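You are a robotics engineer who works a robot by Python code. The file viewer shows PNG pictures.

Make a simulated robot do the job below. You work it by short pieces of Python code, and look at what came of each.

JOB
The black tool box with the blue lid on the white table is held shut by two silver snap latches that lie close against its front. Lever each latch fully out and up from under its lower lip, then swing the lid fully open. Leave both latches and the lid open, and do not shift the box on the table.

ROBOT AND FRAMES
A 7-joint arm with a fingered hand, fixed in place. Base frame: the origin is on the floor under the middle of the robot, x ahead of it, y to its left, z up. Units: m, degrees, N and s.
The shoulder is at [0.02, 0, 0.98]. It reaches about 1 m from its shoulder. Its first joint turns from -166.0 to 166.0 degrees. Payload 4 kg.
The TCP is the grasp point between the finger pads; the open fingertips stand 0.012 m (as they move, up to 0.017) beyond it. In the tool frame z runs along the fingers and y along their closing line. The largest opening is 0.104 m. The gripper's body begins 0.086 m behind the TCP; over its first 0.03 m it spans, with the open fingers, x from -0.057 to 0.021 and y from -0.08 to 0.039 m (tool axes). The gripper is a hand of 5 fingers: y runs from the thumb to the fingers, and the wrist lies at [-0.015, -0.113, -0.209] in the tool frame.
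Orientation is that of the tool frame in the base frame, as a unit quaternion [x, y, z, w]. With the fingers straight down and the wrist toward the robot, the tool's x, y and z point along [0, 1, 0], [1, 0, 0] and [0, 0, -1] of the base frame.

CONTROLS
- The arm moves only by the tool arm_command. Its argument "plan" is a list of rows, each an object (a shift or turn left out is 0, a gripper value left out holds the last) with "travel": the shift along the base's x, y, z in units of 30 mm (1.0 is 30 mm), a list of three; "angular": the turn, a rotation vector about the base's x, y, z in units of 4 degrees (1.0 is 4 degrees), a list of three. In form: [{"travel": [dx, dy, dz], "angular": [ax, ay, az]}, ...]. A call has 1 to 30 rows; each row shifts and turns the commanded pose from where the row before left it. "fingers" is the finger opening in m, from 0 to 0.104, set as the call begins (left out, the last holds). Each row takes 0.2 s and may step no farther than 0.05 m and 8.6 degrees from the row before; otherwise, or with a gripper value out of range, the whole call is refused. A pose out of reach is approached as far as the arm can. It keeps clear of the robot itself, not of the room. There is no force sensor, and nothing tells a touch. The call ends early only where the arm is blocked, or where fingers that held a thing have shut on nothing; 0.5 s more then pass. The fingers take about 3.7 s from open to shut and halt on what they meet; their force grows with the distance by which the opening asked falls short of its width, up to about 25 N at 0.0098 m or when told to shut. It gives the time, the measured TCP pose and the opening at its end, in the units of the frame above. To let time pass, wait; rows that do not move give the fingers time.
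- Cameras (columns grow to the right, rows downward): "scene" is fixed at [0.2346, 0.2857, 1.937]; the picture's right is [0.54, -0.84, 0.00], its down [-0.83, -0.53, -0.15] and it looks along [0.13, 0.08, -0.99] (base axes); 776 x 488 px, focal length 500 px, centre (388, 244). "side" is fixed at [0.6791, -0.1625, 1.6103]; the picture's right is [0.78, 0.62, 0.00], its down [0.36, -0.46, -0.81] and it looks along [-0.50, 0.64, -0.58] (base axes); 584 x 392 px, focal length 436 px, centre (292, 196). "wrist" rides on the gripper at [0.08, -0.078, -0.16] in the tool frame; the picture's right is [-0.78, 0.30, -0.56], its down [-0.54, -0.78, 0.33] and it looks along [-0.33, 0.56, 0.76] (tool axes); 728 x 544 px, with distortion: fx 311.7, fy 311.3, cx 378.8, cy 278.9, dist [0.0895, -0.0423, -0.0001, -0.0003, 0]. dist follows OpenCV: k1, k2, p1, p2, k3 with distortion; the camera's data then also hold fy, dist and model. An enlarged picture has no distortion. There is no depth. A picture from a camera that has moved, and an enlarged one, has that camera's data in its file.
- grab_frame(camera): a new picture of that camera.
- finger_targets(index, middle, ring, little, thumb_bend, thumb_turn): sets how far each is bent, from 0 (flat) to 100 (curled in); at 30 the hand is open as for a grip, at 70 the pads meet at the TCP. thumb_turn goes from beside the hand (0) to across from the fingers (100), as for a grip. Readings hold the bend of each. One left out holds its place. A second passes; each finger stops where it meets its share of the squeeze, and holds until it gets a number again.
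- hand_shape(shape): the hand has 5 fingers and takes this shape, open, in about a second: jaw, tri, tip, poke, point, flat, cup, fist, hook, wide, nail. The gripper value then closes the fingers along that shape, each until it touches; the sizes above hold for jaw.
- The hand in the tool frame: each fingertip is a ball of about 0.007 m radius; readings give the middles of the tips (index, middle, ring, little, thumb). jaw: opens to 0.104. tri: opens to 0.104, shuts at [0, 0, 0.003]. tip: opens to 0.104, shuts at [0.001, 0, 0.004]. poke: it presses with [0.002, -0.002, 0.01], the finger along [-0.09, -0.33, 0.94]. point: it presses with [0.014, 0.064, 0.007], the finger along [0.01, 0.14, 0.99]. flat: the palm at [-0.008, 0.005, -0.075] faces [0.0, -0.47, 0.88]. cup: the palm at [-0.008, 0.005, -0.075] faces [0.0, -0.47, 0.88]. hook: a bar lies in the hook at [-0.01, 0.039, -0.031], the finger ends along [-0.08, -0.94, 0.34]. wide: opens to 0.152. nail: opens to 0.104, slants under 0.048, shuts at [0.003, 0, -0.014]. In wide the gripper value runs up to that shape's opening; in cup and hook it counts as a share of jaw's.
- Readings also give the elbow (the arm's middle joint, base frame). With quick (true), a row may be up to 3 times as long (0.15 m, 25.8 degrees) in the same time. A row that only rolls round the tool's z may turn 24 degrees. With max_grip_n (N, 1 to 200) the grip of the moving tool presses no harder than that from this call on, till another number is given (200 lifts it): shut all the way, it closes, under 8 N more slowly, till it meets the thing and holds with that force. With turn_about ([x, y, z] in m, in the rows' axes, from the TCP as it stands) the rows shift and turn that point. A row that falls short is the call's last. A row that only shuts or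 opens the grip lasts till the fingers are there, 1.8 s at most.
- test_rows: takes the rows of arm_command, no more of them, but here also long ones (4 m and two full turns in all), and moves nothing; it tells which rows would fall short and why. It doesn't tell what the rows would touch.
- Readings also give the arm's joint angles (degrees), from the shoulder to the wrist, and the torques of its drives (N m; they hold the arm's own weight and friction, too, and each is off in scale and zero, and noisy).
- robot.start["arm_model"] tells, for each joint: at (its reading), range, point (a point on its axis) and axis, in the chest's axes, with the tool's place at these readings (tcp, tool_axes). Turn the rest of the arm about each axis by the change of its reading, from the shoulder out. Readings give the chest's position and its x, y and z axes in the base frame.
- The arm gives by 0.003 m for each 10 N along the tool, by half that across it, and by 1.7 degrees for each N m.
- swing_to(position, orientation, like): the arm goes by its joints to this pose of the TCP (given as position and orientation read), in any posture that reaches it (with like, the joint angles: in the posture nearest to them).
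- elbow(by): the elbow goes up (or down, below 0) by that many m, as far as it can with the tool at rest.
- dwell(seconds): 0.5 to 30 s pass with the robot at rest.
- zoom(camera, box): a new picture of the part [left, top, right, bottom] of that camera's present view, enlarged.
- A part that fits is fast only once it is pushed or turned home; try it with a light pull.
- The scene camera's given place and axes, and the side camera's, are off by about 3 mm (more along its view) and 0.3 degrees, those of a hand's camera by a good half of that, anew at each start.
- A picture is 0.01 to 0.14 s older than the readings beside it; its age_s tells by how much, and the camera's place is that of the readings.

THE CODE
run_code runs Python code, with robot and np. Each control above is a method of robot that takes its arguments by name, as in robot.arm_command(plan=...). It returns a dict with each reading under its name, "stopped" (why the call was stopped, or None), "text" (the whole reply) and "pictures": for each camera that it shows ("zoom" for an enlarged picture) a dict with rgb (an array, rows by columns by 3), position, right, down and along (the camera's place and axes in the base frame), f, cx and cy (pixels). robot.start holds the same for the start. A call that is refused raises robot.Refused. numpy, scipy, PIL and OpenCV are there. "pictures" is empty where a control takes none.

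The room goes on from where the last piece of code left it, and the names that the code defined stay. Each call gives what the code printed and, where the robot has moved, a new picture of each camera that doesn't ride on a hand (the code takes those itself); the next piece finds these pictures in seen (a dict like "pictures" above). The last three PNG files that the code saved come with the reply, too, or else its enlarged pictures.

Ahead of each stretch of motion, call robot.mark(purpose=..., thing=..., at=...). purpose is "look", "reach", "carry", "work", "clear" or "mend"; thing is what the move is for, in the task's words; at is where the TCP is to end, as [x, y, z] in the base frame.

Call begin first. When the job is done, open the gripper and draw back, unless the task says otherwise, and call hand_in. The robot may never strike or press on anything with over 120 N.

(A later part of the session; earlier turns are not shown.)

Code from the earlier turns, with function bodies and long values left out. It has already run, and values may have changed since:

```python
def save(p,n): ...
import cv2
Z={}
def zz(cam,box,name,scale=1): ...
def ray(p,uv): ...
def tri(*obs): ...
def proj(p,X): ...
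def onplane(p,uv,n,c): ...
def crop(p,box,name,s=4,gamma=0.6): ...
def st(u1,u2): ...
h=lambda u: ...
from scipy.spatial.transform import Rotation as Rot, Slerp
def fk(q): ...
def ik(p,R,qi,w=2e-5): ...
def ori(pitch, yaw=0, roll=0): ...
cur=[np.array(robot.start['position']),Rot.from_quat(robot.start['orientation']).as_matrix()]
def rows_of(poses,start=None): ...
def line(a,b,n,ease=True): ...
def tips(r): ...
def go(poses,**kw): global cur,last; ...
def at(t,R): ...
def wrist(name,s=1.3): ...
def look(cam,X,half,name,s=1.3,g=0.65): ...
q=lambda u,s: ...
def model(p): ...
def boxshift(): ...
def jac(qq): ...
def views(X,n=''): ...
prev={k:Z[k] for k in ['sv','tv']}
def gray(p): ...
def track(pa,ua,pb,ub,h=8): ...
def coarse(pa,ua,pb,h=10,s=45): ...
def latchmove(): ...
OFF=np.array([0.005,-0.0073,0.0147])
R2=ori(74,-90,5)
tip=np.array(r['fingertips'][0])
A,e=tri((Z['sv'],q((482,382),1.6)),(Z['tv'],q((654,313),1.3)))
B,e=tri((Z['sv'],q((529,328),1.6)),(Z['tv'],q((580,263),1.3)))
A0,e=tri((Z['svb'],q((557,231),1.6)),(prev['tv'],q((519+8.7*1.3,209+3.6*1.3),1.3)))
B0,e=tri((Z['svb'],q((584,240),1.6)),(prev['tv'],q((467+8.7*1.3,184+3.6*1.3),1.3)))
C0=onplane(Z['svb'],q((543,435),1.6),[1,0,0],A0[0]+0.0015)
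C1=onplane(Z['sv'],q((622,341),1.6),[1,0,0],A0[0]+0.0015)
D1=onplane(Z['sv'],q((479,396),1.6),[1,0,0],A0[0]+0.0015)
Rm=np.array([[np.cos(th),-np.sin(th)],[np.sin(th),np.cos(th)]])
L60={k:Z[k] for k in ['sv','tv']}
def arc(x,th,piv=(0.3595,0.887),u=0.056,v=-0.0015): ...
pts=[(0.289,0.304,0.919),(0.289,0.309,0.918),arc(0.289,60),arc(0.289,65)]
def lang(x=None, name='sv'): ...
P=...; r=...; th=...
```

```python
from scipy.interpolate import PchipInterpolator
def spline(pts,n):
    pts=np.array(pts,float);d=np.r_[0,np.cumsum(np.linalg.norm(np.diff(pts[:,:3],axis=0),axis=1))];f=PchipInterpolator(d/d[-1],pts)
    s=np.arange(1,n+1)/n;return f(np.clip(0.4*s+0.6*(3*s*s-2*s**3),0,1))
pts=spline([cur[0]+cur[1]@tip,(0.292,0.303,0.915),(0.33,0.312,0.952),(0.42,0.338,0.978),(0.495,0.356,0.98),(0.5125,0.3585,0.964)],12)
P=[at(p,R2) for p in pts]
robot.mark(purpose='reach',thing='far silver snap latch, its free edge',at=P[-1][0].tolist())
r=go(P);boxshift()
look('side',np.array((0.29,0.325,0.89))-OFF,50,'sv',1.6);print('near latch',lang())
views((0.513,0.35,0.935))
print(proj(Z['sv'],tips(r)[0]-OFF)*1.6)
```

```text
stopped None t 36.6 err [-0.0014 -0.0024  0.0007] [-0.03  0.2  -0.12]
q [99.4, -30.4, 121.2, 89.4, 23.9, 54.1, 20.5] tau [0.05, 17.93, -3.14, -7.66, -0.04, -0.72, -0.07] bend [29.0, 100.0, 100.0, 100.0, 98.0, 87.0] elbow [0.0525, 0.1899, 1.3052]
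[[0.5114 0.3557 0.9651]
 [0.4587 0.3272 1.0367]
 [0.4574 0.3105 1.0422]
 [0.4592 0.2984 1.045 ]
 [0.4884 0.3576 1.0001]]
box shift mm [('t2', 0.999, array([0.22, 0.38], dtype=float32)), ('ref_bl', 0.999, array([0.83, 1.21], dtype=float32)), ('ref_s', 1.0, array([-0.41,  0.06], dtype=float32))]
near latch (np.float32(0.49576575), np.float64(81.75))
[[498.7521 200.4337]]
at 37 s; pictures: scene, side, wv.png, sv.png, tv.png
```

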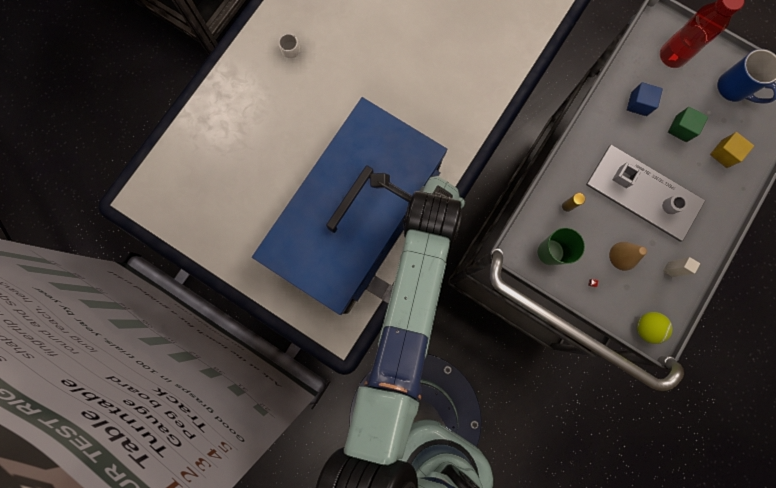

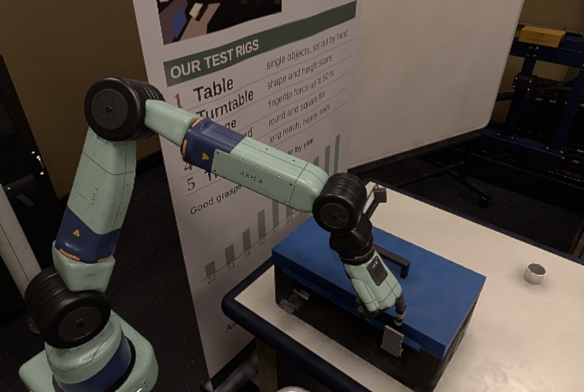

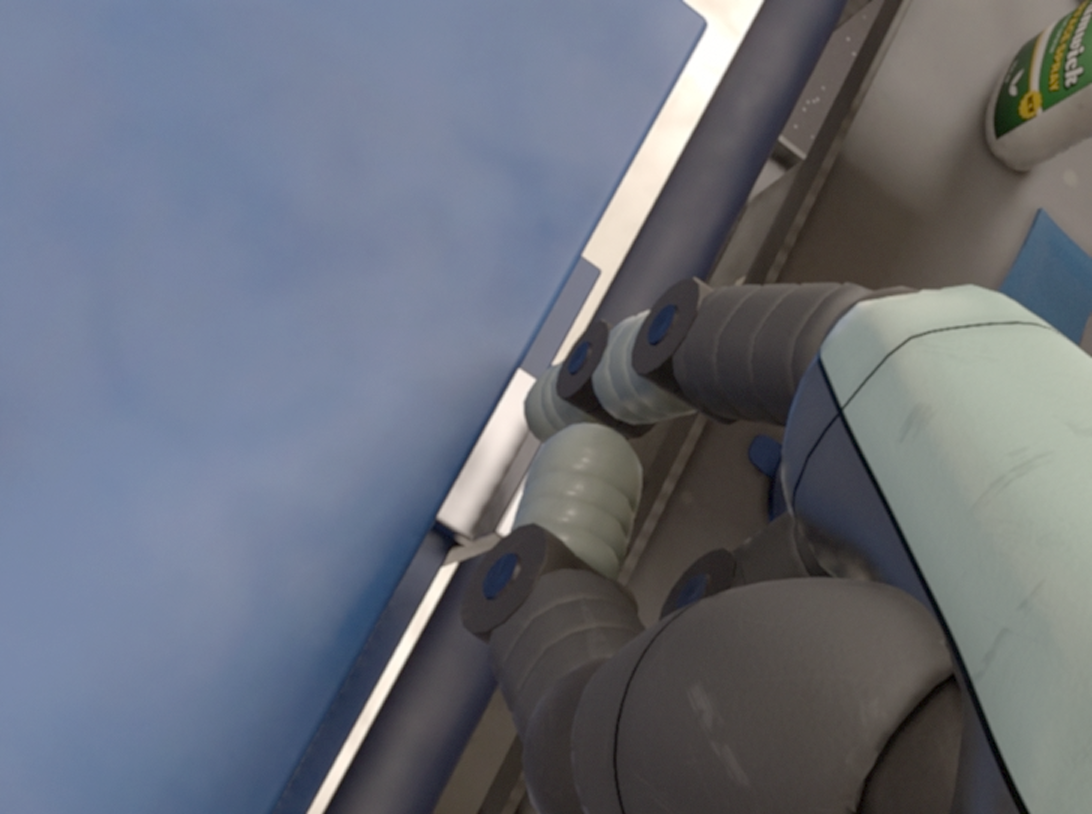

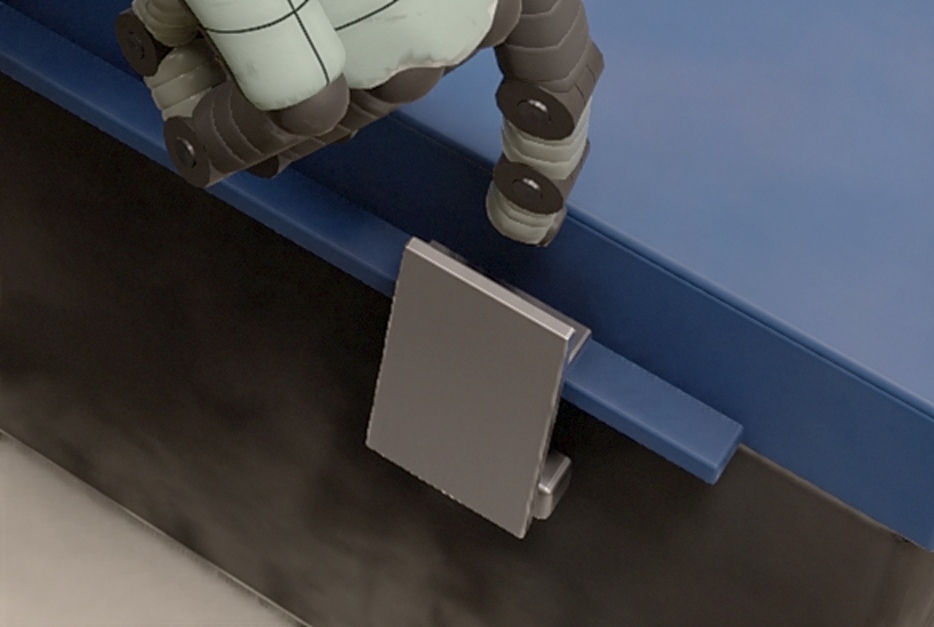

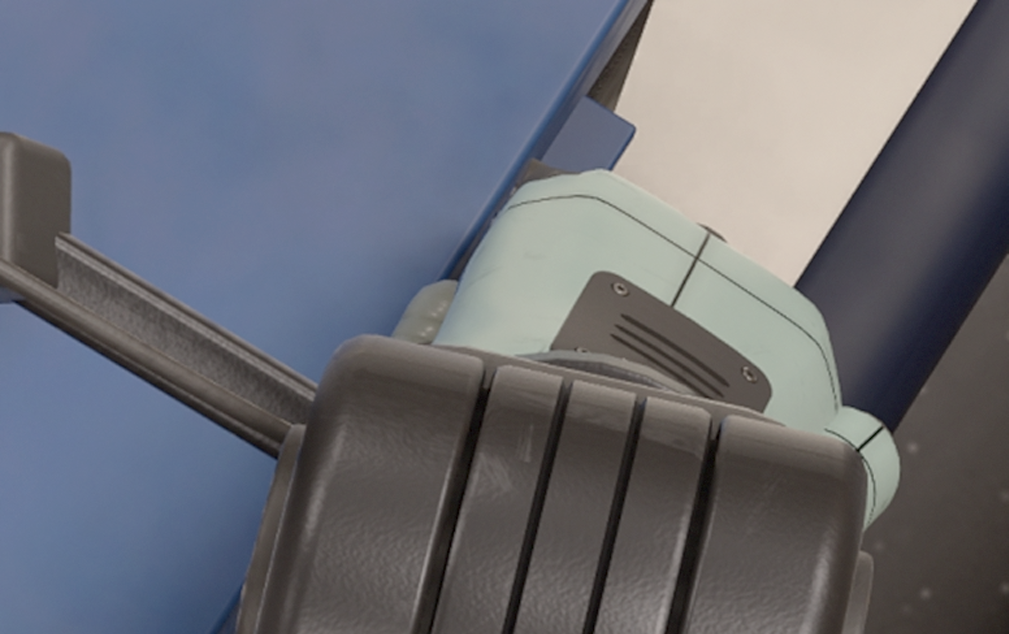

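```python
X2=0.5115
pts=[(X2,0.3595,0.955),(X2,0.3595,0.949),(X2,0.3585,0.9458),(X2,0.355,0.9448)]+[arc(X2,t,u=0.0575 if t<25 else 0.0565) for t in [7,12,18,26,35,45,55,64,72,77,80.5,82.5]]
P=[at(p,R2) for p in pts]
robot.mark(purpose='work',thing='far silver snap latch: lever it fully open',at=P[-1][0].tolist())
r=go(P);print(r['fingertips']);boxshift()
views((0.513,0.325,0.89));print('far latch',lang(0.5135))
```

```text
stopped None t 40.0 err [ 0.0015 -0.0027  0.0014] [-0.11  0.12 -0.11]
q [104.2, -29.8, 124.6, 101.1, 27.8, 42.1, 12.1] tau [-0.62, 16.82, -2.84, -6.2, -0.04, -0.38, -0.06] bend [29.0, 100.0, 100.0, 100.0, 98.0, 87.0] elbow [0.0666, 0.1836, 1.3119]
[[0.5117 0.3005 0.8951]
 [0.4605 0.2718 0.9663]
 [0.4593 0.2551 0.9718]
 [0.461  0.243  0.9747]
 [0.4903 0.3021 0.9297]]
[[0.0138, 0.0619, 0.0], [-0.0088, -0.0076, -0.0564], [-0.025, -0.0107, -0.0627], [-0.0368, -0.0101, -0.0669], [0.0183, 0.0318, -0.0271]]
box shift mm [('t2', 0.999, array([0.25, 0.37], dtype=float32)), ('ref_bl', 0.999, array([0.83, 1.2 ], dtype=float32)), ('ref_s', 0.999, array([-0.43,  0.13], dtype=float32))]
far latch (np.float32(0.5179469), np.float64(80.5))
at 40 s; pictures: scene, side, wv.png, sv.png, tv.png
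```

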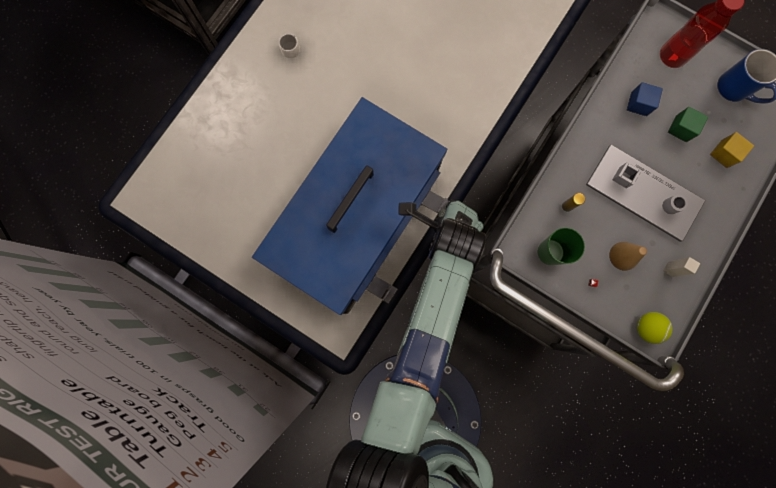

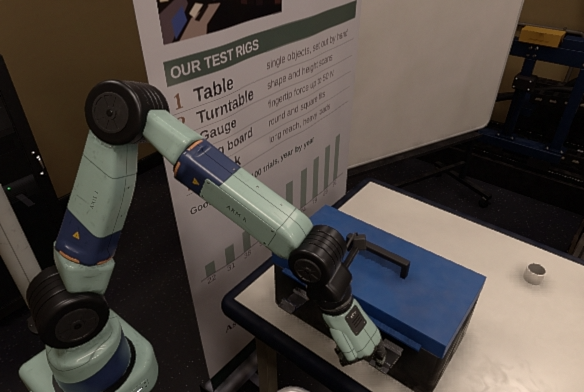

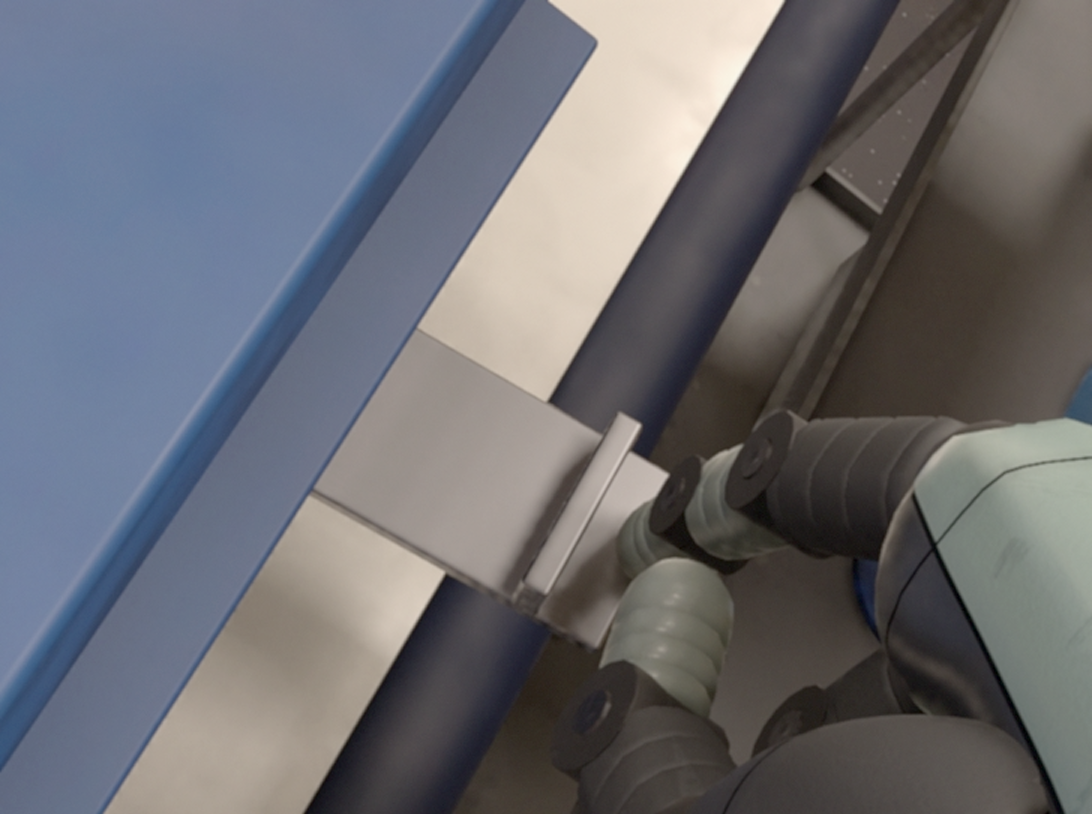

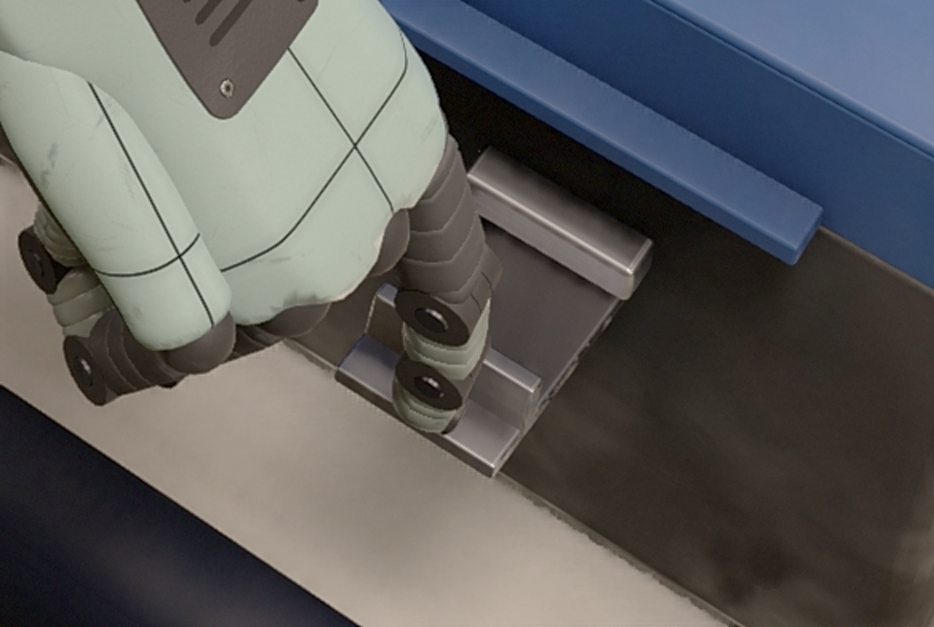

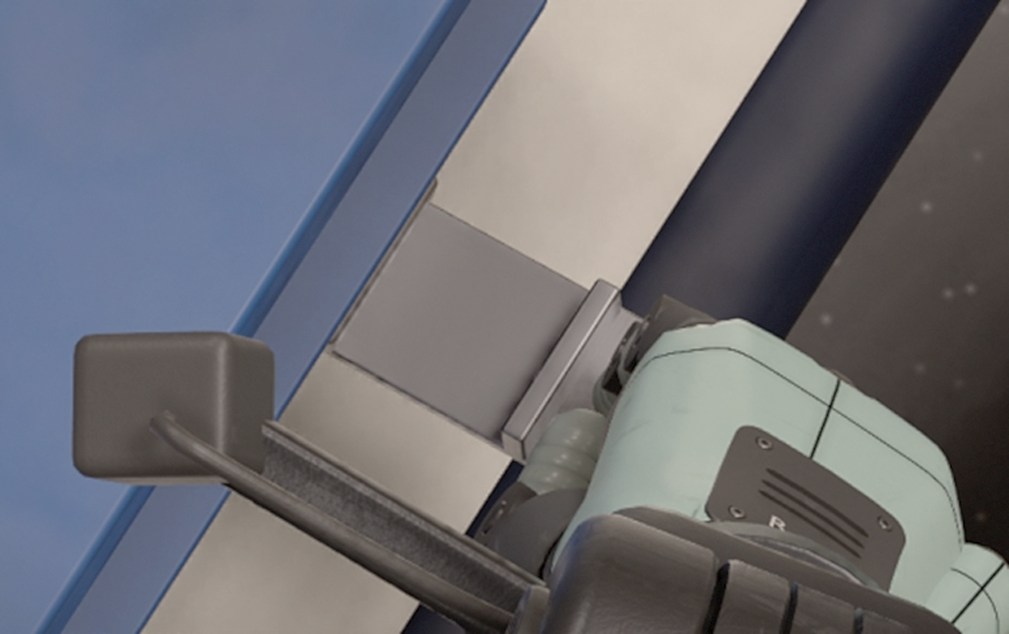

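```python
RD=np.array([[-1,0,0],[0,0,1],[0,1,0.]]).T
def oriD(pitch,yaw): return (Rot.from_euler('x',-pitch,degrees=True)*Rot.from_euler('z',-yaw,degrees=True)).as_matrix()@RD
HG=np.array([0.575,0.921])
def lidpt(x,th,d,h):
    # d: distance from hinge toward the front; h: height over the lid's lower plane
    t=np.radians(th);return np.array([x,HG[0]-d*np.cos(t)+h*np.sin(t),HG[1]+d*np.sin(t)+h*np.cos(t)])
def seg(a,b,ra,rb,n=6): return [(np.array(a)+(np.array(b)-np.array(a))*s,ra+(rb-ra)*s) for s in np.linspace(0,1,n)]
def handmodel(w):
    h=w/2+0.0075
    return {'thumb':seg((0,-h,0.003),(0.005,-0.05,-0.09),0.008,0.02),
     'fingers':sum([seg((x,h,z),(x,0.02+h/2,-0.035+z),0.0075,0.011,4)+seg((x,0.02+h/2,-0.035+z),(x,0.025,-0.075),0.011,0.013,3) for x,z in [(0.006,0.005),(-0.011,0.005),(-0.028,0.002),(-0.045,-0.015)]],[]),
     'palm':sum([seg((x,0.02,-0.08),(x,-0.055,-0.13),0.016,0.025) for x in [0,-0.035]],[]),
     'wrist':seg((-0.015,-0.06,-0.14),(-0.015,-0.113,-0.209),0.04,0.06,3),
     'cam':[(np.array([0.08,-0.078,-0.16]),0.028)]+seg((0.08,-0.085,-0.17),(0.02,-0.085,-0.17),0.012,0.012,3)}
def sdbox(p,lo,hi): 
    d=np.maximum(np.array(lo)-p,p-np.array(hi));return np.linalg.norm(np.maximum(d,0))+min(d.max(),0)
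def tolid(p,th):
    t=np.radians(th);y,z=p[1]-HG[0],p[2]-HG[1];return np.array([p[0],-y*np.cos(t)+z*np.sin(t),y*np.sin(t)+z*np.cos(t)])
def clear(pose,w,th=0):
    out={}
    for k,sp in handmodel(w).items():
        for c,rad in sp:
            p=pose[0]+pose[1]@c;l=tolid(p,th)
            for o,d in {'body':sdbox(p,(0.2,0.368,0.78),(0.603,0.575,0.921)),'latch1':sdbox(p,(0.271,0.298,0.872),(0.308,0.368,0.9)),'latch2':sdbox(p,(0.493,0.298,0.872),(0.531,0.368,0.9)),
              'cart':sdbox(p,(0.408,-0.3,0),(1.2,0.18,0.935)),'cup':sdbox(p,(0.51,0.02,0.9),(0.595,0.105,0.985)),
              'lid':min(sdbox(l,(0.198,0,0),(0.605,0.21,0.038)),sdbox(l,(0.239,0.2,0),(0.564,0.222,0.0065))),'handle':sdbox(l,(0.33,0.097,0.03),(0.475,0.112,0.083))}.items():
                out[(k,o)]=min(out.get((k,o),9),d-rad)
    return out
def report(poses,ws,ths,lim=0.035):
    m={}
    for i,(p,w,t) in enumerate(zip(poses,ws,ths)):
        for k,d in clear(p,w,t).items():
            if d<m.get(k,(9,))[0]: m[k]=(round(d,4),i)
    print({k:(float(v[0]),v[1]) for k,v in m.items() if v[0]<lim})
def thumb_at(t,R,w): return (np.array(t,float)-R@np.array([0,-(w/2+0.0075),0.003]),R)
XL=0.40
up=at((0.49,0.30,0.95),R2)
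for pitch,yaw in [(38,30),(45,30),(42,38)]:
    pre=thumb_at((XL,0.335,0.905),oriD(pitch,yaw),0.075)
    P1=line(up,pre,14);print(pitch,yaw,np.degrees(Rot.from_matrix(pre[1]@R2.T).magnitude()));report(P1,np.linspace(0.104,0.075,14),[0]*14)
    ths=np.linspace(0,112,15);P2=[thumb_at(lidpt(XL,t,np.interp(t,[0,6,25,110],[0.217,0.217,0.208,0.2]),-0.011),oriD(np.interp(t,[0,30,110],[pitch,pitch+8,108]),yaw),0.06) for t in ths];report(P2,[0.06]*15,ths)
    qq=np.array(r['joint angles'])
    for i,p in enumerate([up]+P1+P2):
        qq,e=ik(p[0],p[1],qq)
        if i%3==2: print(qq.round(0),round(e,4),fk(qq)[2][3].round(2),fk(qq)[2][5].round(2))
    print(robot.test_rows(plan=rows_of([up]+P1+P2))['text'])
```

```text
38 30 101.71192650924581
{('thumb', 'body'): (0.025, 13), ('thumb', 'lid'): (0.0161, 13), ('fingers', 'lid'): (0.0065, 13)}
{('thumb', 'body'): (0.002, 0), ('thumb', 'lid'): (-0.0023, 3), ('fingers', 'lid'): (-0.0003, 0), ('palm', 'lid'): (0.0334, 0)}
[ 91. -19. 117. 106.  18.  37.  14.] 0.0 [0.02 0.12 1.34] [0.35 0.24 1.18]
[ 94.  -9. 128. 118.  18.   9.  -0.] 0.0 [0.02 0.06 1.35] [0.3  0.21 1.14]
[107. -10. 139. 129. -27. -27.  28.] 0.0 [0.04 0.07 1.35] [0.27 0.18 1.08]
[114. -23. 140. 133. -32. -64.  19.] 0.0 [0.08 0.14 1.33] [0.28 0.15 1.01]
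[119. -33. 141. 130. -35. -87.  11.] 0.0 [0.12 0.18 1.3 ] [0.31 0.14 0.97]
[112. -21. 139. 127. -40. -67.  14.] 0.0 [0.07 0.13 1.34] [0.31 0.18 1.04]
[105.  -9. 141. 115. -57. -36.  27.] 0.0 [0.04 0.06 1.35] [0.31 0.24 1.15]
[  89.  -17.  130.   92. -115.  -27.   87.] 0.0 [0.02 0.11 1.34] [0.31 0.35 1.26]
[  90.  -39.  120.   61. -133.  -52.  116.] 0.0 [0.02 0.24 1.28] [0.31 0.48 1.32]
[ 114.  -63.  122.    2. -134.  -85.  138.] 0.0053 [0.16 0.31 1.15] [0.3  0.62 1.31]
would fall short: row 30 (row 30: joint 4 at its end (1 is at the shoulder); short by 0.004 m and 1.0 degrees; no clear posture reaches the last pose from here; it does with the tool turned by [26.0, 5.0, 14.0] degrees about the base axes)
fingertips at the last pose, as now bent (base frame): [[0.387, 0.732, 1.076], [0.377, 0.685, 1.155], [0.388, 0.686, 1.168], [0.396, 0.689, 1.177], [0.369, 0.709, 1.105]]
45 30 100.24998958580105
{('thumb', 'body'): (0.025, 13), ('thumb', 'lid'): (0.0161, 13), ('fingers', 'lid'): (-0.0012, 13)}
{('thumb', 'body'): (0.002, 0), ('thumb', 'lid'): (-0.0042, 3), ('fingers', 'body'): (0.0312, 0), ('fingers', 'lid'): (-0.0068, 0), ('palm', 'lid'): (0.0298, 0)}
[ 92. -19. 118. 106.  18.  37.  14.] 0.0 [0.02 0.13 1.34] [0.35 0.24 1.18]
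[ 94. -11. 127. 117.  18.  12.  -1.] 0.0 [0.02 0.07 1.35] [0.31 0.22 1.15]
[111.  -9. 145. 127. -30. -21.  29.] 0.0 [0.04 0.06 1.35] [0.28 0.19 1.09]
[116. -19. 144. 131. -36. -54.  17.] 0.0 [0.07 0.11 1.34] [0.29 0.16 1.03]
[121. -28. 145. 129. -40. -75.   9.] 0.0 [0.11 0.15 1.32] [0.31 0.15 0.99]
[115. -17. 144. 125. -46. -56.  14.] 0.0 [0.07 0.1  1.34] [0.31 0.19 1.06]
[108.  -8. 146. 112. -68. -29.  35.] 0.0 [0.04 0.05 1.36] [0.31 0.25 1.17]
[  90.  -18.  130.   89. -125.  -29.   95.] 0.0 [0.02 0.12 1.34] [0.31 0.36 1.27]
[  92.  -39.  123.   59. -137.  -53.  118.] 0.0 [0.03 0.24 1.28] [0.31 0.49 1.32]
[ 114.  -63.  125.    2. -138.  -84.  138.] 0.0053 [0.16 0.31 1.15] [0.3  0.62 1.31]
would fall short: row 30 (row 30: joint 4 at its end (1 is at the shoulder); short by 0.004 m and 1.0 degrees; no clear posture reaches the last pose from here; it does with the tool turned by [26.0, 5.0, 14.0] degrees about the base axes)
fingertips at the last pose, as now bent (base frame): [[0.387, 0.732, 1.076], [0.377, 0.685, 1.155], [0.388, 0.686, 1.168], [0.396, 0.689, 1.177], [0.369, 0.709, 1.105]]
42 38 101.06410359051999
{('thumb', 'body'): (0.025, 13), ('thumb', 'lid'): (0.0161, 13), ('fingers', 'lid'): (0.0019, 13)}
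{('thumb', 'body'): (0.002, 0), ('thumb', 'lid'): (-0.0033, 2), ('fingers', 'body'): (0.0337, 0), ('fingers', 'lid'): (-0.0043, 0), ('palm', 'lid'): (0.0252, 0), ('cam', 'latch1'): (0.0262, 0)}
[ 90. -20. 117. 106.  18.  37.  15.] 0.0 [0.02 0.13 1.34] [0.35 0.25 1.18]
[ 84. -12. 118. 118.  12.  10.   8.] 0.0 [0.01 0.08 1.35] [0.29 0.23 1.14]
[100. -11. 136. 129. -10. -24.  12.] 0.0 [0.03 0.07 1.35] [0.26 0.2  1.08]
[107. -22. 138. 134. -22. -59.   9.] 0.0 [0.06 0.13 1.33] [0.26 0.17 1.01]
[112. -32. 139. 133. -27. -81.   4.] 0.0 [0.09 0.19 1.3 ] [0.28 0.16 0.97]
[105. -19. 137. 129. -31. -61.   3.] 0.0 [0.05 0.12 1.34] [0.28 0.19 1.04]
[ 98.  -8. 139. 116. -43. -29.   9.] 0.0 [0.03 0.05 1.36] [0.28 0.25 1.15]
[  79.  -19.  121.   94. -115.  -21.   84.] 0.0 [-0.    0.12  1.34] [0.28 0.36 1.25]
[  82.  -42.  111.   65. -130.  -47.  111.] 0.0 [-0.01  0.25  1.26] [0.28 0.49 1.3 ]
[ 102.  -60.  112.   21. -134.  -74.  128.] 0.0 [0.09 0.32 1.17] [0.28 0.62 1.3 ]
every row is in reach
fingertips at the last pose, as now bent (base frame): [[0.387, 0.732, 1.074], [0.369, 0.684, 1.151], [0.378, 0.686, 1.166], [0.385, 0.689, 1.176], [0.367, 0.708, 1.101]]
at 40 s; pictures: scene, side
```

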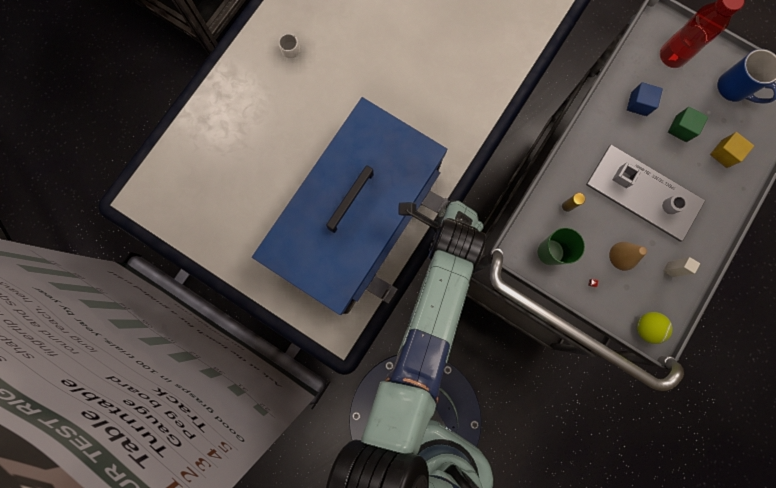

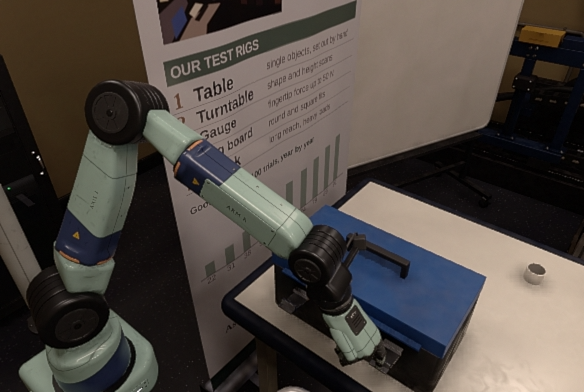

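```python
R3=oriD(40,38);W0=0.084
pre=thumb_at((XL,0.336,0.905),R3,W0)
robot.mark(purpose='reach',thing='blue lid, its front ledge',at=pre[0].tolist())
sl=Slerp([0,1],Rot.from_matrix([R2,R3]))
P=[at(p[:3],sl(p[3]).as_matrix()) for p in [(0.5115,0.303,0.904,0),(0.509,0.303,0.922,0.02),(0.504,0.304,0.942,0.06),(0.499,0.306,0.955,0.10)]]
P1=line(P[-1],pre,14);report([P[-1]]+P1,np.linspace(0.104,W0,15),[0]*15,0.05)
print(robot.test_rows(plan=rows_of(P+P1))['text'])
r=go(P)
r=robot.hand_shape(shape='jaw');print(r['bend'],r['grip_width'])
r=go(P1,fingers=W0);print(r['fingertips'],r['grip_width']);boxshift()
views((0.40,0.35,0.93))
```

```text
{('thumb', 'body'): (0.024, 14), ('thumb', 'latch1'): (0.0407, 14), ('thumb', 'lid'): (0.0153, 14), ('fingers', 'body'): (0.0453, 6), ('fingers', 'latch2'): (0.0428, 0), ('fingers', 'lid'): (0.0082, 7), ('palm', 'lid'): (0.0378, 14), ('cam', 'latch1'): (0.0354, 14)}
every row is in reach
fingertips at the last pose, as now bent (base frame): [[0.387, 0.411, 0.987], [0.369, 0.322, 0.972], [0.378, 0.309, 0.979], [0.385, 0.301, 0.985], [0.367, 0.377, 0.975]]
stopped None t 41.4 err [-0.001  -0.0007 -0.0002] [-0.04  0.29  0.17]
q [93.6, -20.5, 117.4, 105.3, 20.6, 36.9, 11.2] tau [0.36, 12.7, -2.12, -8.24, -0.15, -0.76, -0.08] bend [29.0, 100.0, 100.0, 100.0, 98.0, 87.0] elbow [0.0291, 0.1329, 1.3345]
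[[0.4976 0.3044 0.9551]
 [0.4399 0.2687 1.0183]
 [0.4398 0.2518 1.0232]
 [0.4425 0.2399 1.026 ]
 [0.4706 0.3034 0.9867]]
[32.0, 37.0, 35.0, 42.0, 32.0, 97.0] 0.0952
stopped None t 45.8 err [-0.0007 -0.0008  0.0011] [-0.08 -0.16 -0.15]
q [100.8, -39.5, 126.0, 132.6, -21.9, -86.8, 13.0] tau [0.28, 16.81, -2.63, -4.05, 0.78, -1.33, -0.05] bend [38.0, 38.0, 38.0, 41.0, 37.0, 98.0] elbow [0.0647, 0.2344, 1.2734]
[[0.3962 0.4019 0.9776]
 [0.4091 0.3939 0.985 ]
 [0.4178 0.3851 0.9952]
 [0.4222 0.3674 1.0063]
 [0.3998 0.3352 0.9054]]
[[0.0056, 0.0482, 0.0051], [-0.0113, 0.0487, 0.0045], [-0.0264, 0.0508, -0.0006], [-0.0426, 0.0479, -0.0141], [0.0, -0.05, 0.0036]] 0.0836
box shift mm [('t2', 1.0, array([0.24, 0.31], dtype=float32)), ('ref_bl', 0.999, array([0.82, 1.21], dtype=float32)), ('ref_s', 0.999, array([-0.42,  0.12], dtype=float32))]
at 46 s; pictures: scene, side, wv.png, sv.png, tv.png
```

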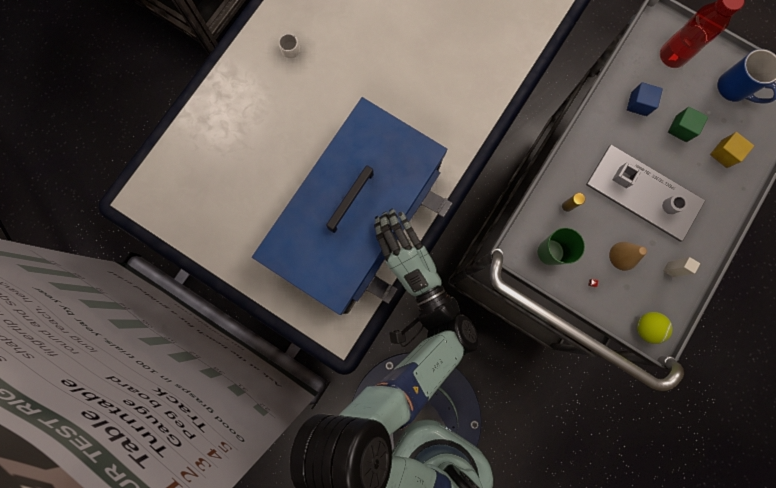

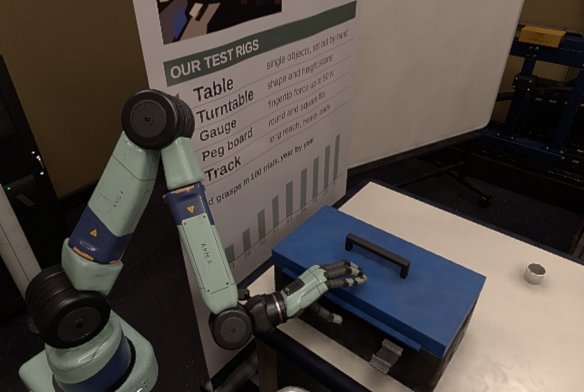

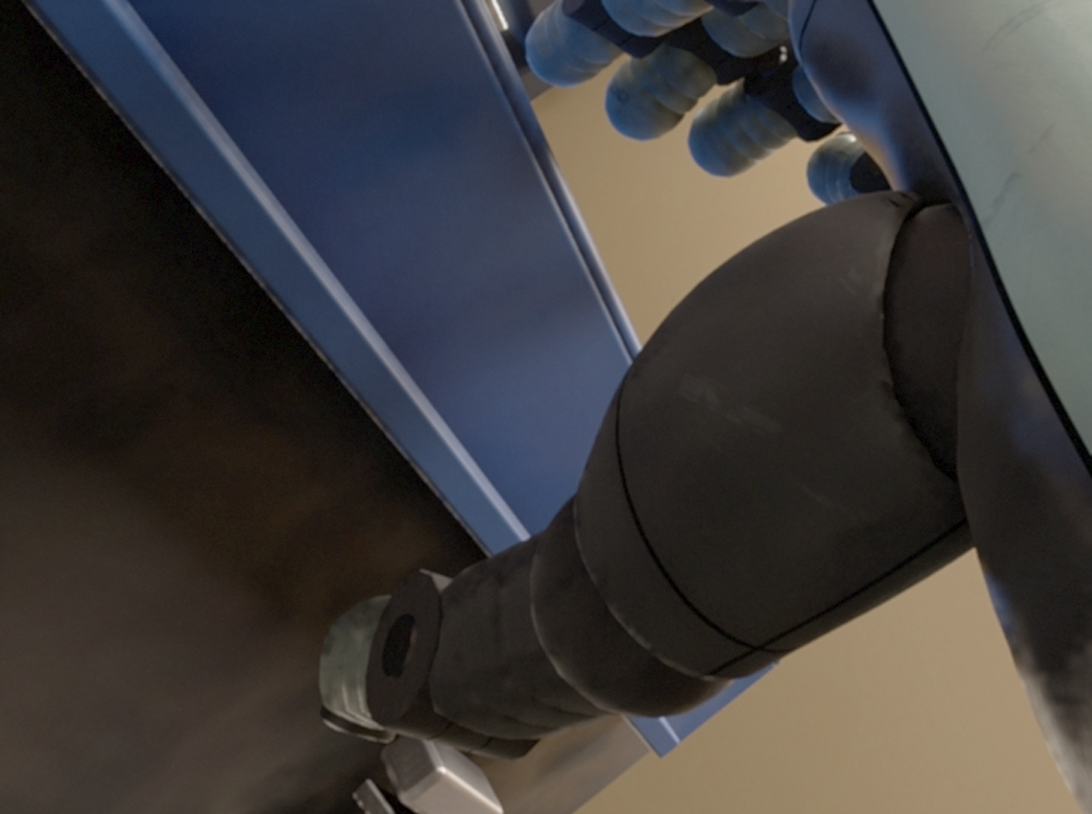

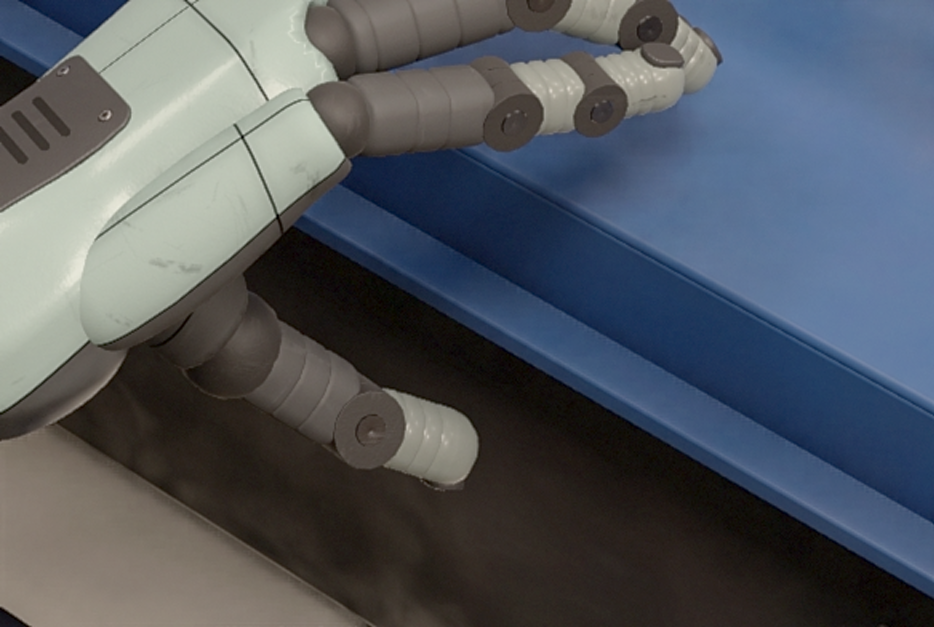

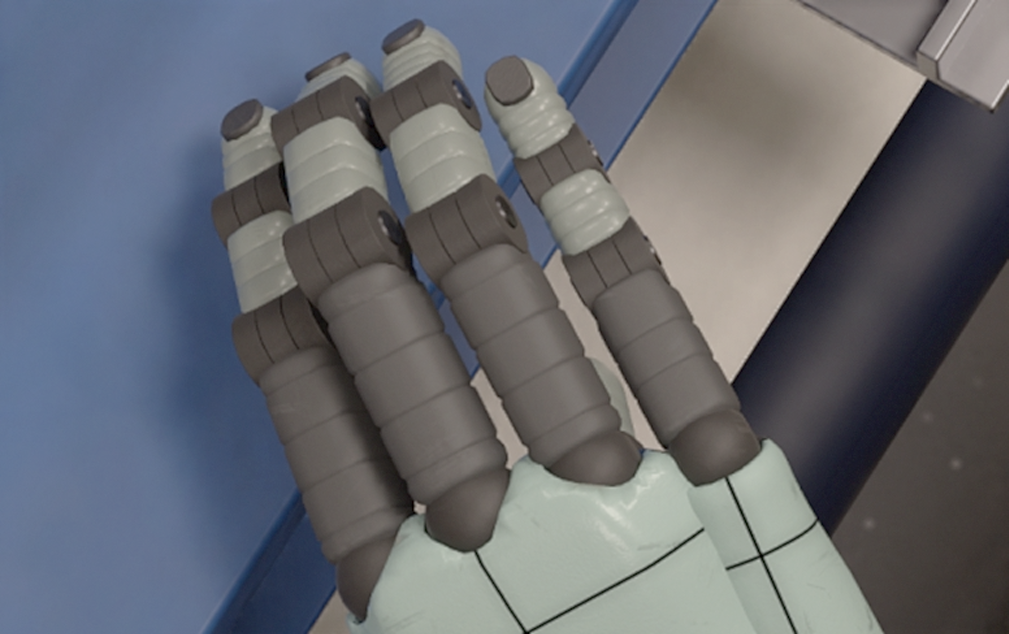

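```python
T=tips(r)
print('thumb tip',onplane(Z['sv'],q((446,447),1.6),[0,0,1],T[4][2]-OFF[2])+OFF,T[4])
x,e=tri((Z['sv'],q((660,80),1.6)),(Z['tv'],q((520,92),1.3)));print('little',x+OFF,T[3],e)
sv=dict(Z['sv']);sv['position']=sv['position']+OFF
print('tip',tri((sv,q((446,447),1.6)),(Z['wv'],q((378,660),1.5))),'IP',tri((sv,q((372,415),1.6)),(Z['wv'],q((468,665),1.5))))
for u in [(200,220),(400,450)]: print('ledge bottom (wrist)',onplane(Z['wv'],q(u,1.5),[0,1,0],0.3535))
print('ledge bottom (side)',onplane(sv,q((600,403),1.6),[0,1,0],0.3535),'ledge top',onplane(sv,q((600,378),1.6),[0,1,0],0.3535),'root',onplane(sv,q((620,352),1.6),[0,0,1],0.9275))
```

```text
thumb tip [0.4038 0.3355 0.9054] [0.3998 0.3352 0.9054]
little [0.425  0.3665 1.0073] [0.4222 0.3674 1.0063] [0.0025, 0.0025]
tip (array([0.4026, 0.3381, 0.9039]), [0.0013, 0.0013]) IP (array([0.3905, 0.3258, 0.9156]), [0.0002, 0.0002])
ledge bottom (wrist) [0.3324 0.3535 0.9212]
ledge bottom (wrist) [0.3877 0.3535 0.9217]
ledge bottom (side) [0.43   0.3535 0.9228] ledge top [0.4293 0.3535 0.9304] root [0.4279 0.3644 0.9275]
at 46 s; pictures: none, as the robot has not moved
```

```python
def lidpose(th,pitch,w,out=0.0,yaw=38):
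    a=np.radians(max(pitch+3-th,0));dep=0.015*np.cos(a)-0.0085*np.sin(a);hh=-(0.015*np.sin(a)+0.0085*np.cos(a))
    return thumb_at(lidpt(XL,th,0.2215-dep+out,hh),oriD(pitch,yaw),w)
P=[thumb_at((XL,0.343,0.9035),oriD(39,38),W0),thumb_at((XL,0.352,0.9025),oriD(38,38),W0),thumb_at((XL,0.3575,0.903),oriD(37.5,38),W0)]
ths=[0.5,2,4.5,8,12,17,22,26.5,30]
P+=[lidpose(t,37.5+t*0.1,W0,0.0015) for t in ths]
report(P,[W0]*len(P),[0,0,0]+ths)
robot.mark(purpose='work',thing='blue lid: swing it open',at=P[-1][0].tolist())
r=go(P);print(r['fingertips'],r['grip_width'])
e=lidpt(XL,30,0.2215,0)
look('wrist',e,130,'wv',1.4);zz('side',[260,170,500,392],'sbox2',1.7);zz('scene',[230,80,470,330],'tbox2',1.3)
```

```text
{('thumb', 'body'): (0.0016, 5), ('thumb', 'latch1'): (0.0348, 1), ('thumb', 'lid'): (-0.0008, 11), ('fingers', 'lid'): (0.0106, 0), ('fingers', 'handle'): (0.0336, 2), ('palm', 'lid'): (0.0265, 2), ('cam', 'latch1'): (0.0213, 2)}
stopped None t 48.8 err [-0.0006 -0.0023 -0.0011] [-0.09  0.25 -0.  ]
q [81.5, -23.4, 111.5, 125.2, -29.4, -61.7, 17.1] tau [-1.4, 12.9, -1.84, -8.23, 0.75, -1.52, 0.03] bend [38.0, 38.0, 38.0, 40.0, 37.0, 98.0] elbow [-0.0001, 0.151, 1.3253]
[[0.3965 0.452  1.0858]
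 [0.4094 0.4441 1.0932]
 [0.4183 0.4354 1.1035]
 [0.4228 0.4178 1.1147]
 [0.3995 0.3852 1.0155]]
[[0.0056, 0.0482, 0.0051], [-0.0113, 0.0487, 0.0045], [-0.0264, 0.0508, -0.0006], [-0.0426, 0.0479, -0.0141], [-0.0001, -0.0487, 0.0032]] 0.0838
at 49 s; pictures: scene, side, wv.png, sbox2.png, tbox2.png
```

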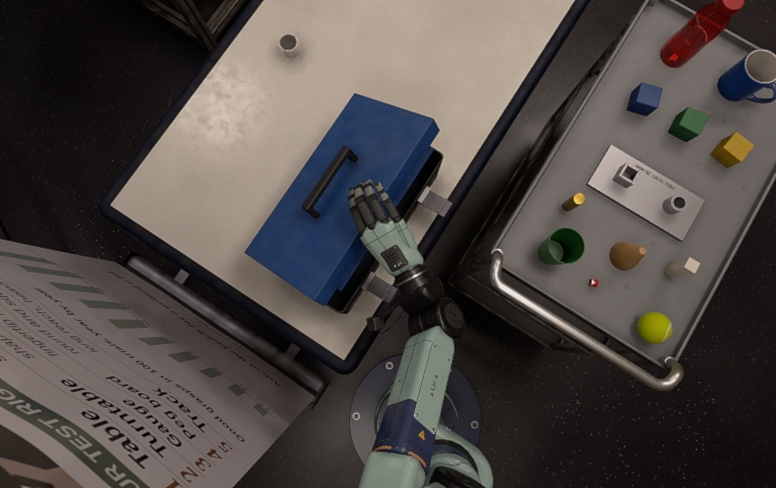

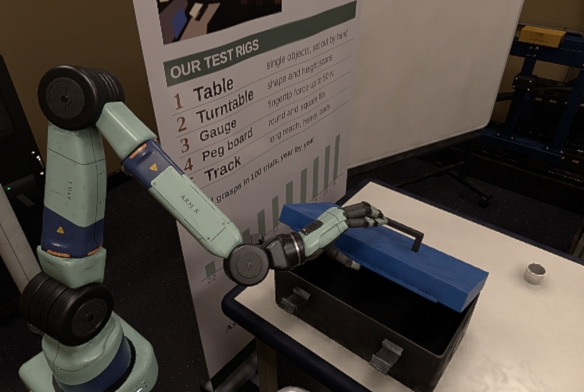

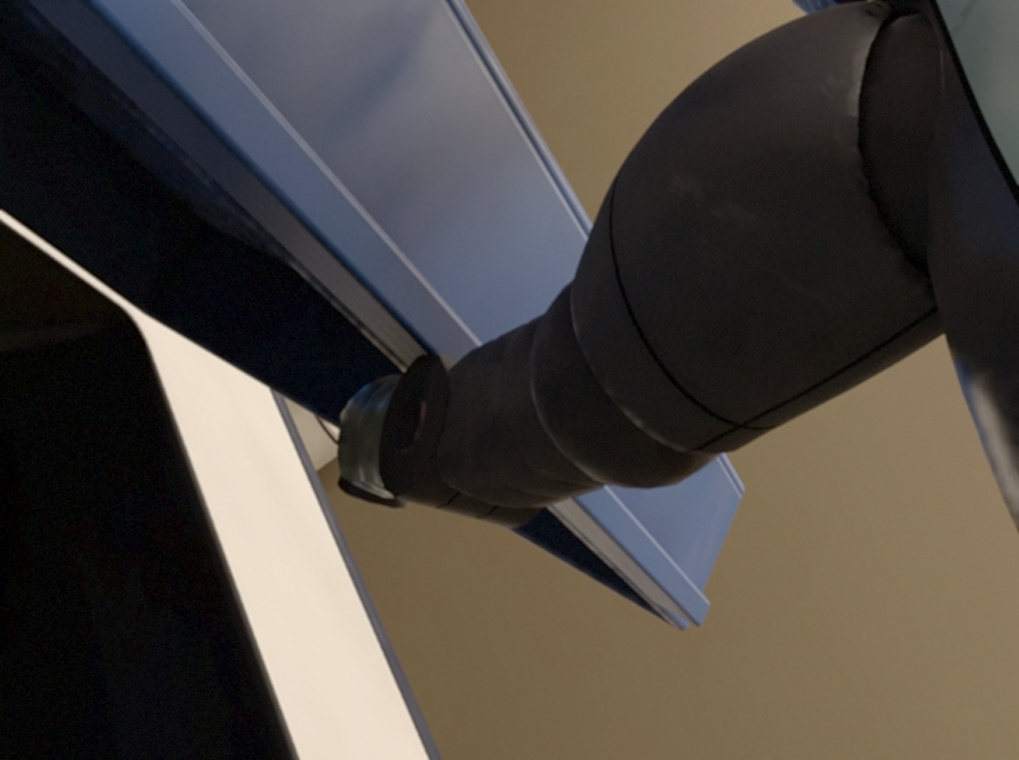

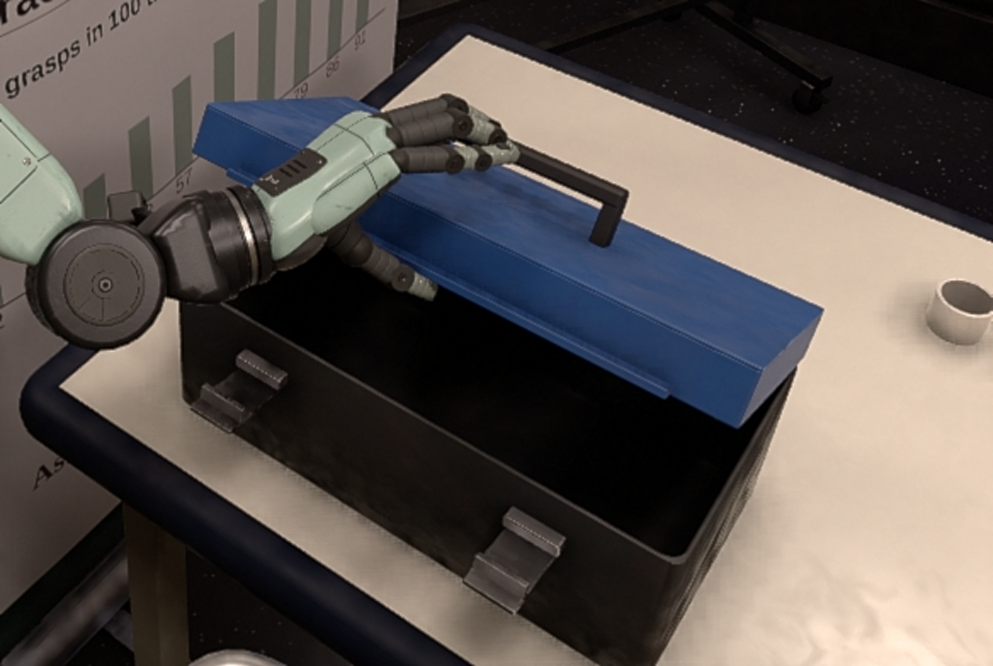

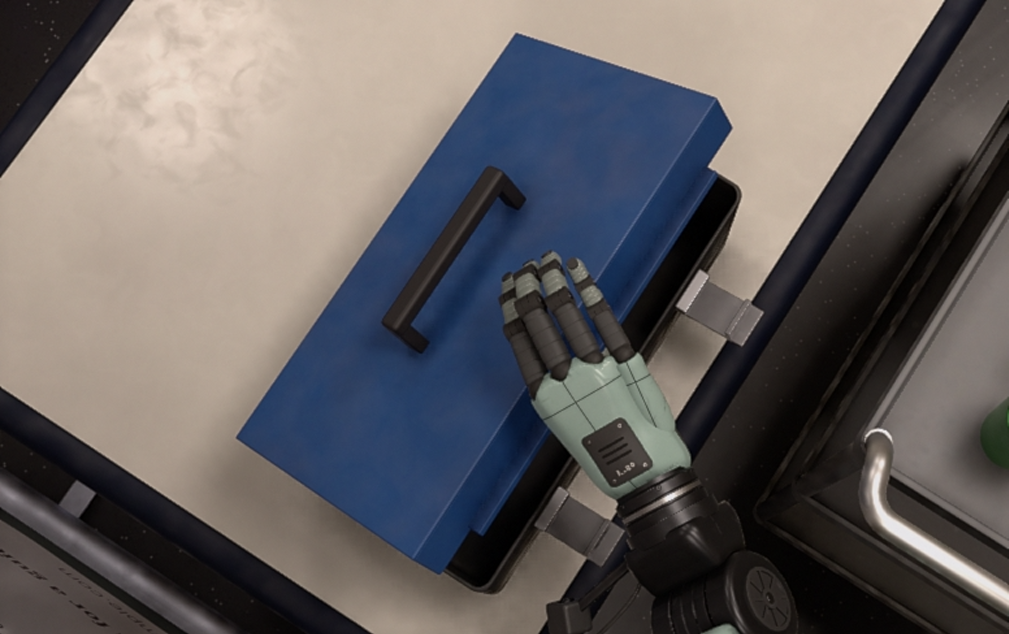

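```python
def t2(us,ut,a='sbox2',b='tbox2'):
    x,e=tri((Z[a],q(us,1.7)),(Z[b],q(ut,1.3)));return x+OFF
FR=t2((763,367),(716,98));BR=t2((824,309),(516,32));FRb=t2((738,429),(733,128));FL=t2((207,103),(415,560));FLb=t2((193,151),(441,574));LE=t2((667,398),(718,175))
print(FR,BR,FRb,FL,FLb,LE)
th=np.arctan2(FR[2]-BR[2],BR[1]-FR[1]);print('lid angle',np.degrees(th),np.linalg.norm(FR-BR),np.linalg.norm(FR-FRb))
FR0=tri((Z['sbox'],q((630,454),1.5)),(Z['tbox'],q((751,174),1.3)))[0]+OFF;BR0=tri((Z['sbox'],q((749,254),1.5)),(Z['tbox'],q((534,41),1.3)))[0]+OFF;print(FR0,BR0)
Rm=np.array([[np.cos(th),np.sin(th)],[-np.sin(th),np.cos(th)]])
for a,b in [(FR0,FR),(BR0,BR)]: print('hinge',np.linalg.solve(np.eye(2)-Rm,b[1:]-Rm@a[1:]))
print('thumb in lid frame',tolid(tips(r)[4],np.degrees(th)),'index',tolid(tips(r)[0],np.degrees(th)),'ledge',tolid(LE,np.degrees(th)))
def bodyshift():
    out=[]
    for name,cam,box,u,hh in [('s1','side',[260,245,350,320],(145,300),22),('t1','scene',[320,245,410,325],(282,412),12)]:
        p=robot.zoom(camera=cam,box=box)['pictures']['zoom']
        try:
            a,c=track(Z[name],u,p,u,hh);out.append((name,round(c,2),((a-u)/p['f']*1100).round(2)))
        except Exception: out.append((name,'fail'))
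    print('body near corner, mm from start',out)
bodyshift()
```

```text
[0.6033 0.4096 1.0605] [0.6036 0.5946 0.9583] [0.604  0.3911 1.0254] [0.2    0.4077 1.0606] [0.2002 0.391  1.0269] [0.5639 0.3806 1.0322]
lid angle 28.91313756249121 0.21135776281947594 0.03971243037500941
[0.6033 0.3656 0.9602] [0.6043 0.5771 0.9601]
hinge [0.5822 0.9251]
hinge [0.5825 0.9253]
thumb in lid frame [ 0.3995  0.2119 -0.009 ] index [0.3965 0.1873 0.0848] ledge [0.5639 0.2239 0.0034]
body near corner, mm from start [('s1', 0.97, array([-1.39, -0.06])), ('t1', 1.0, array([1.01, 0.79]))]
at 49 s; pictures: 233_zoom.png, 234_zoom.png
```

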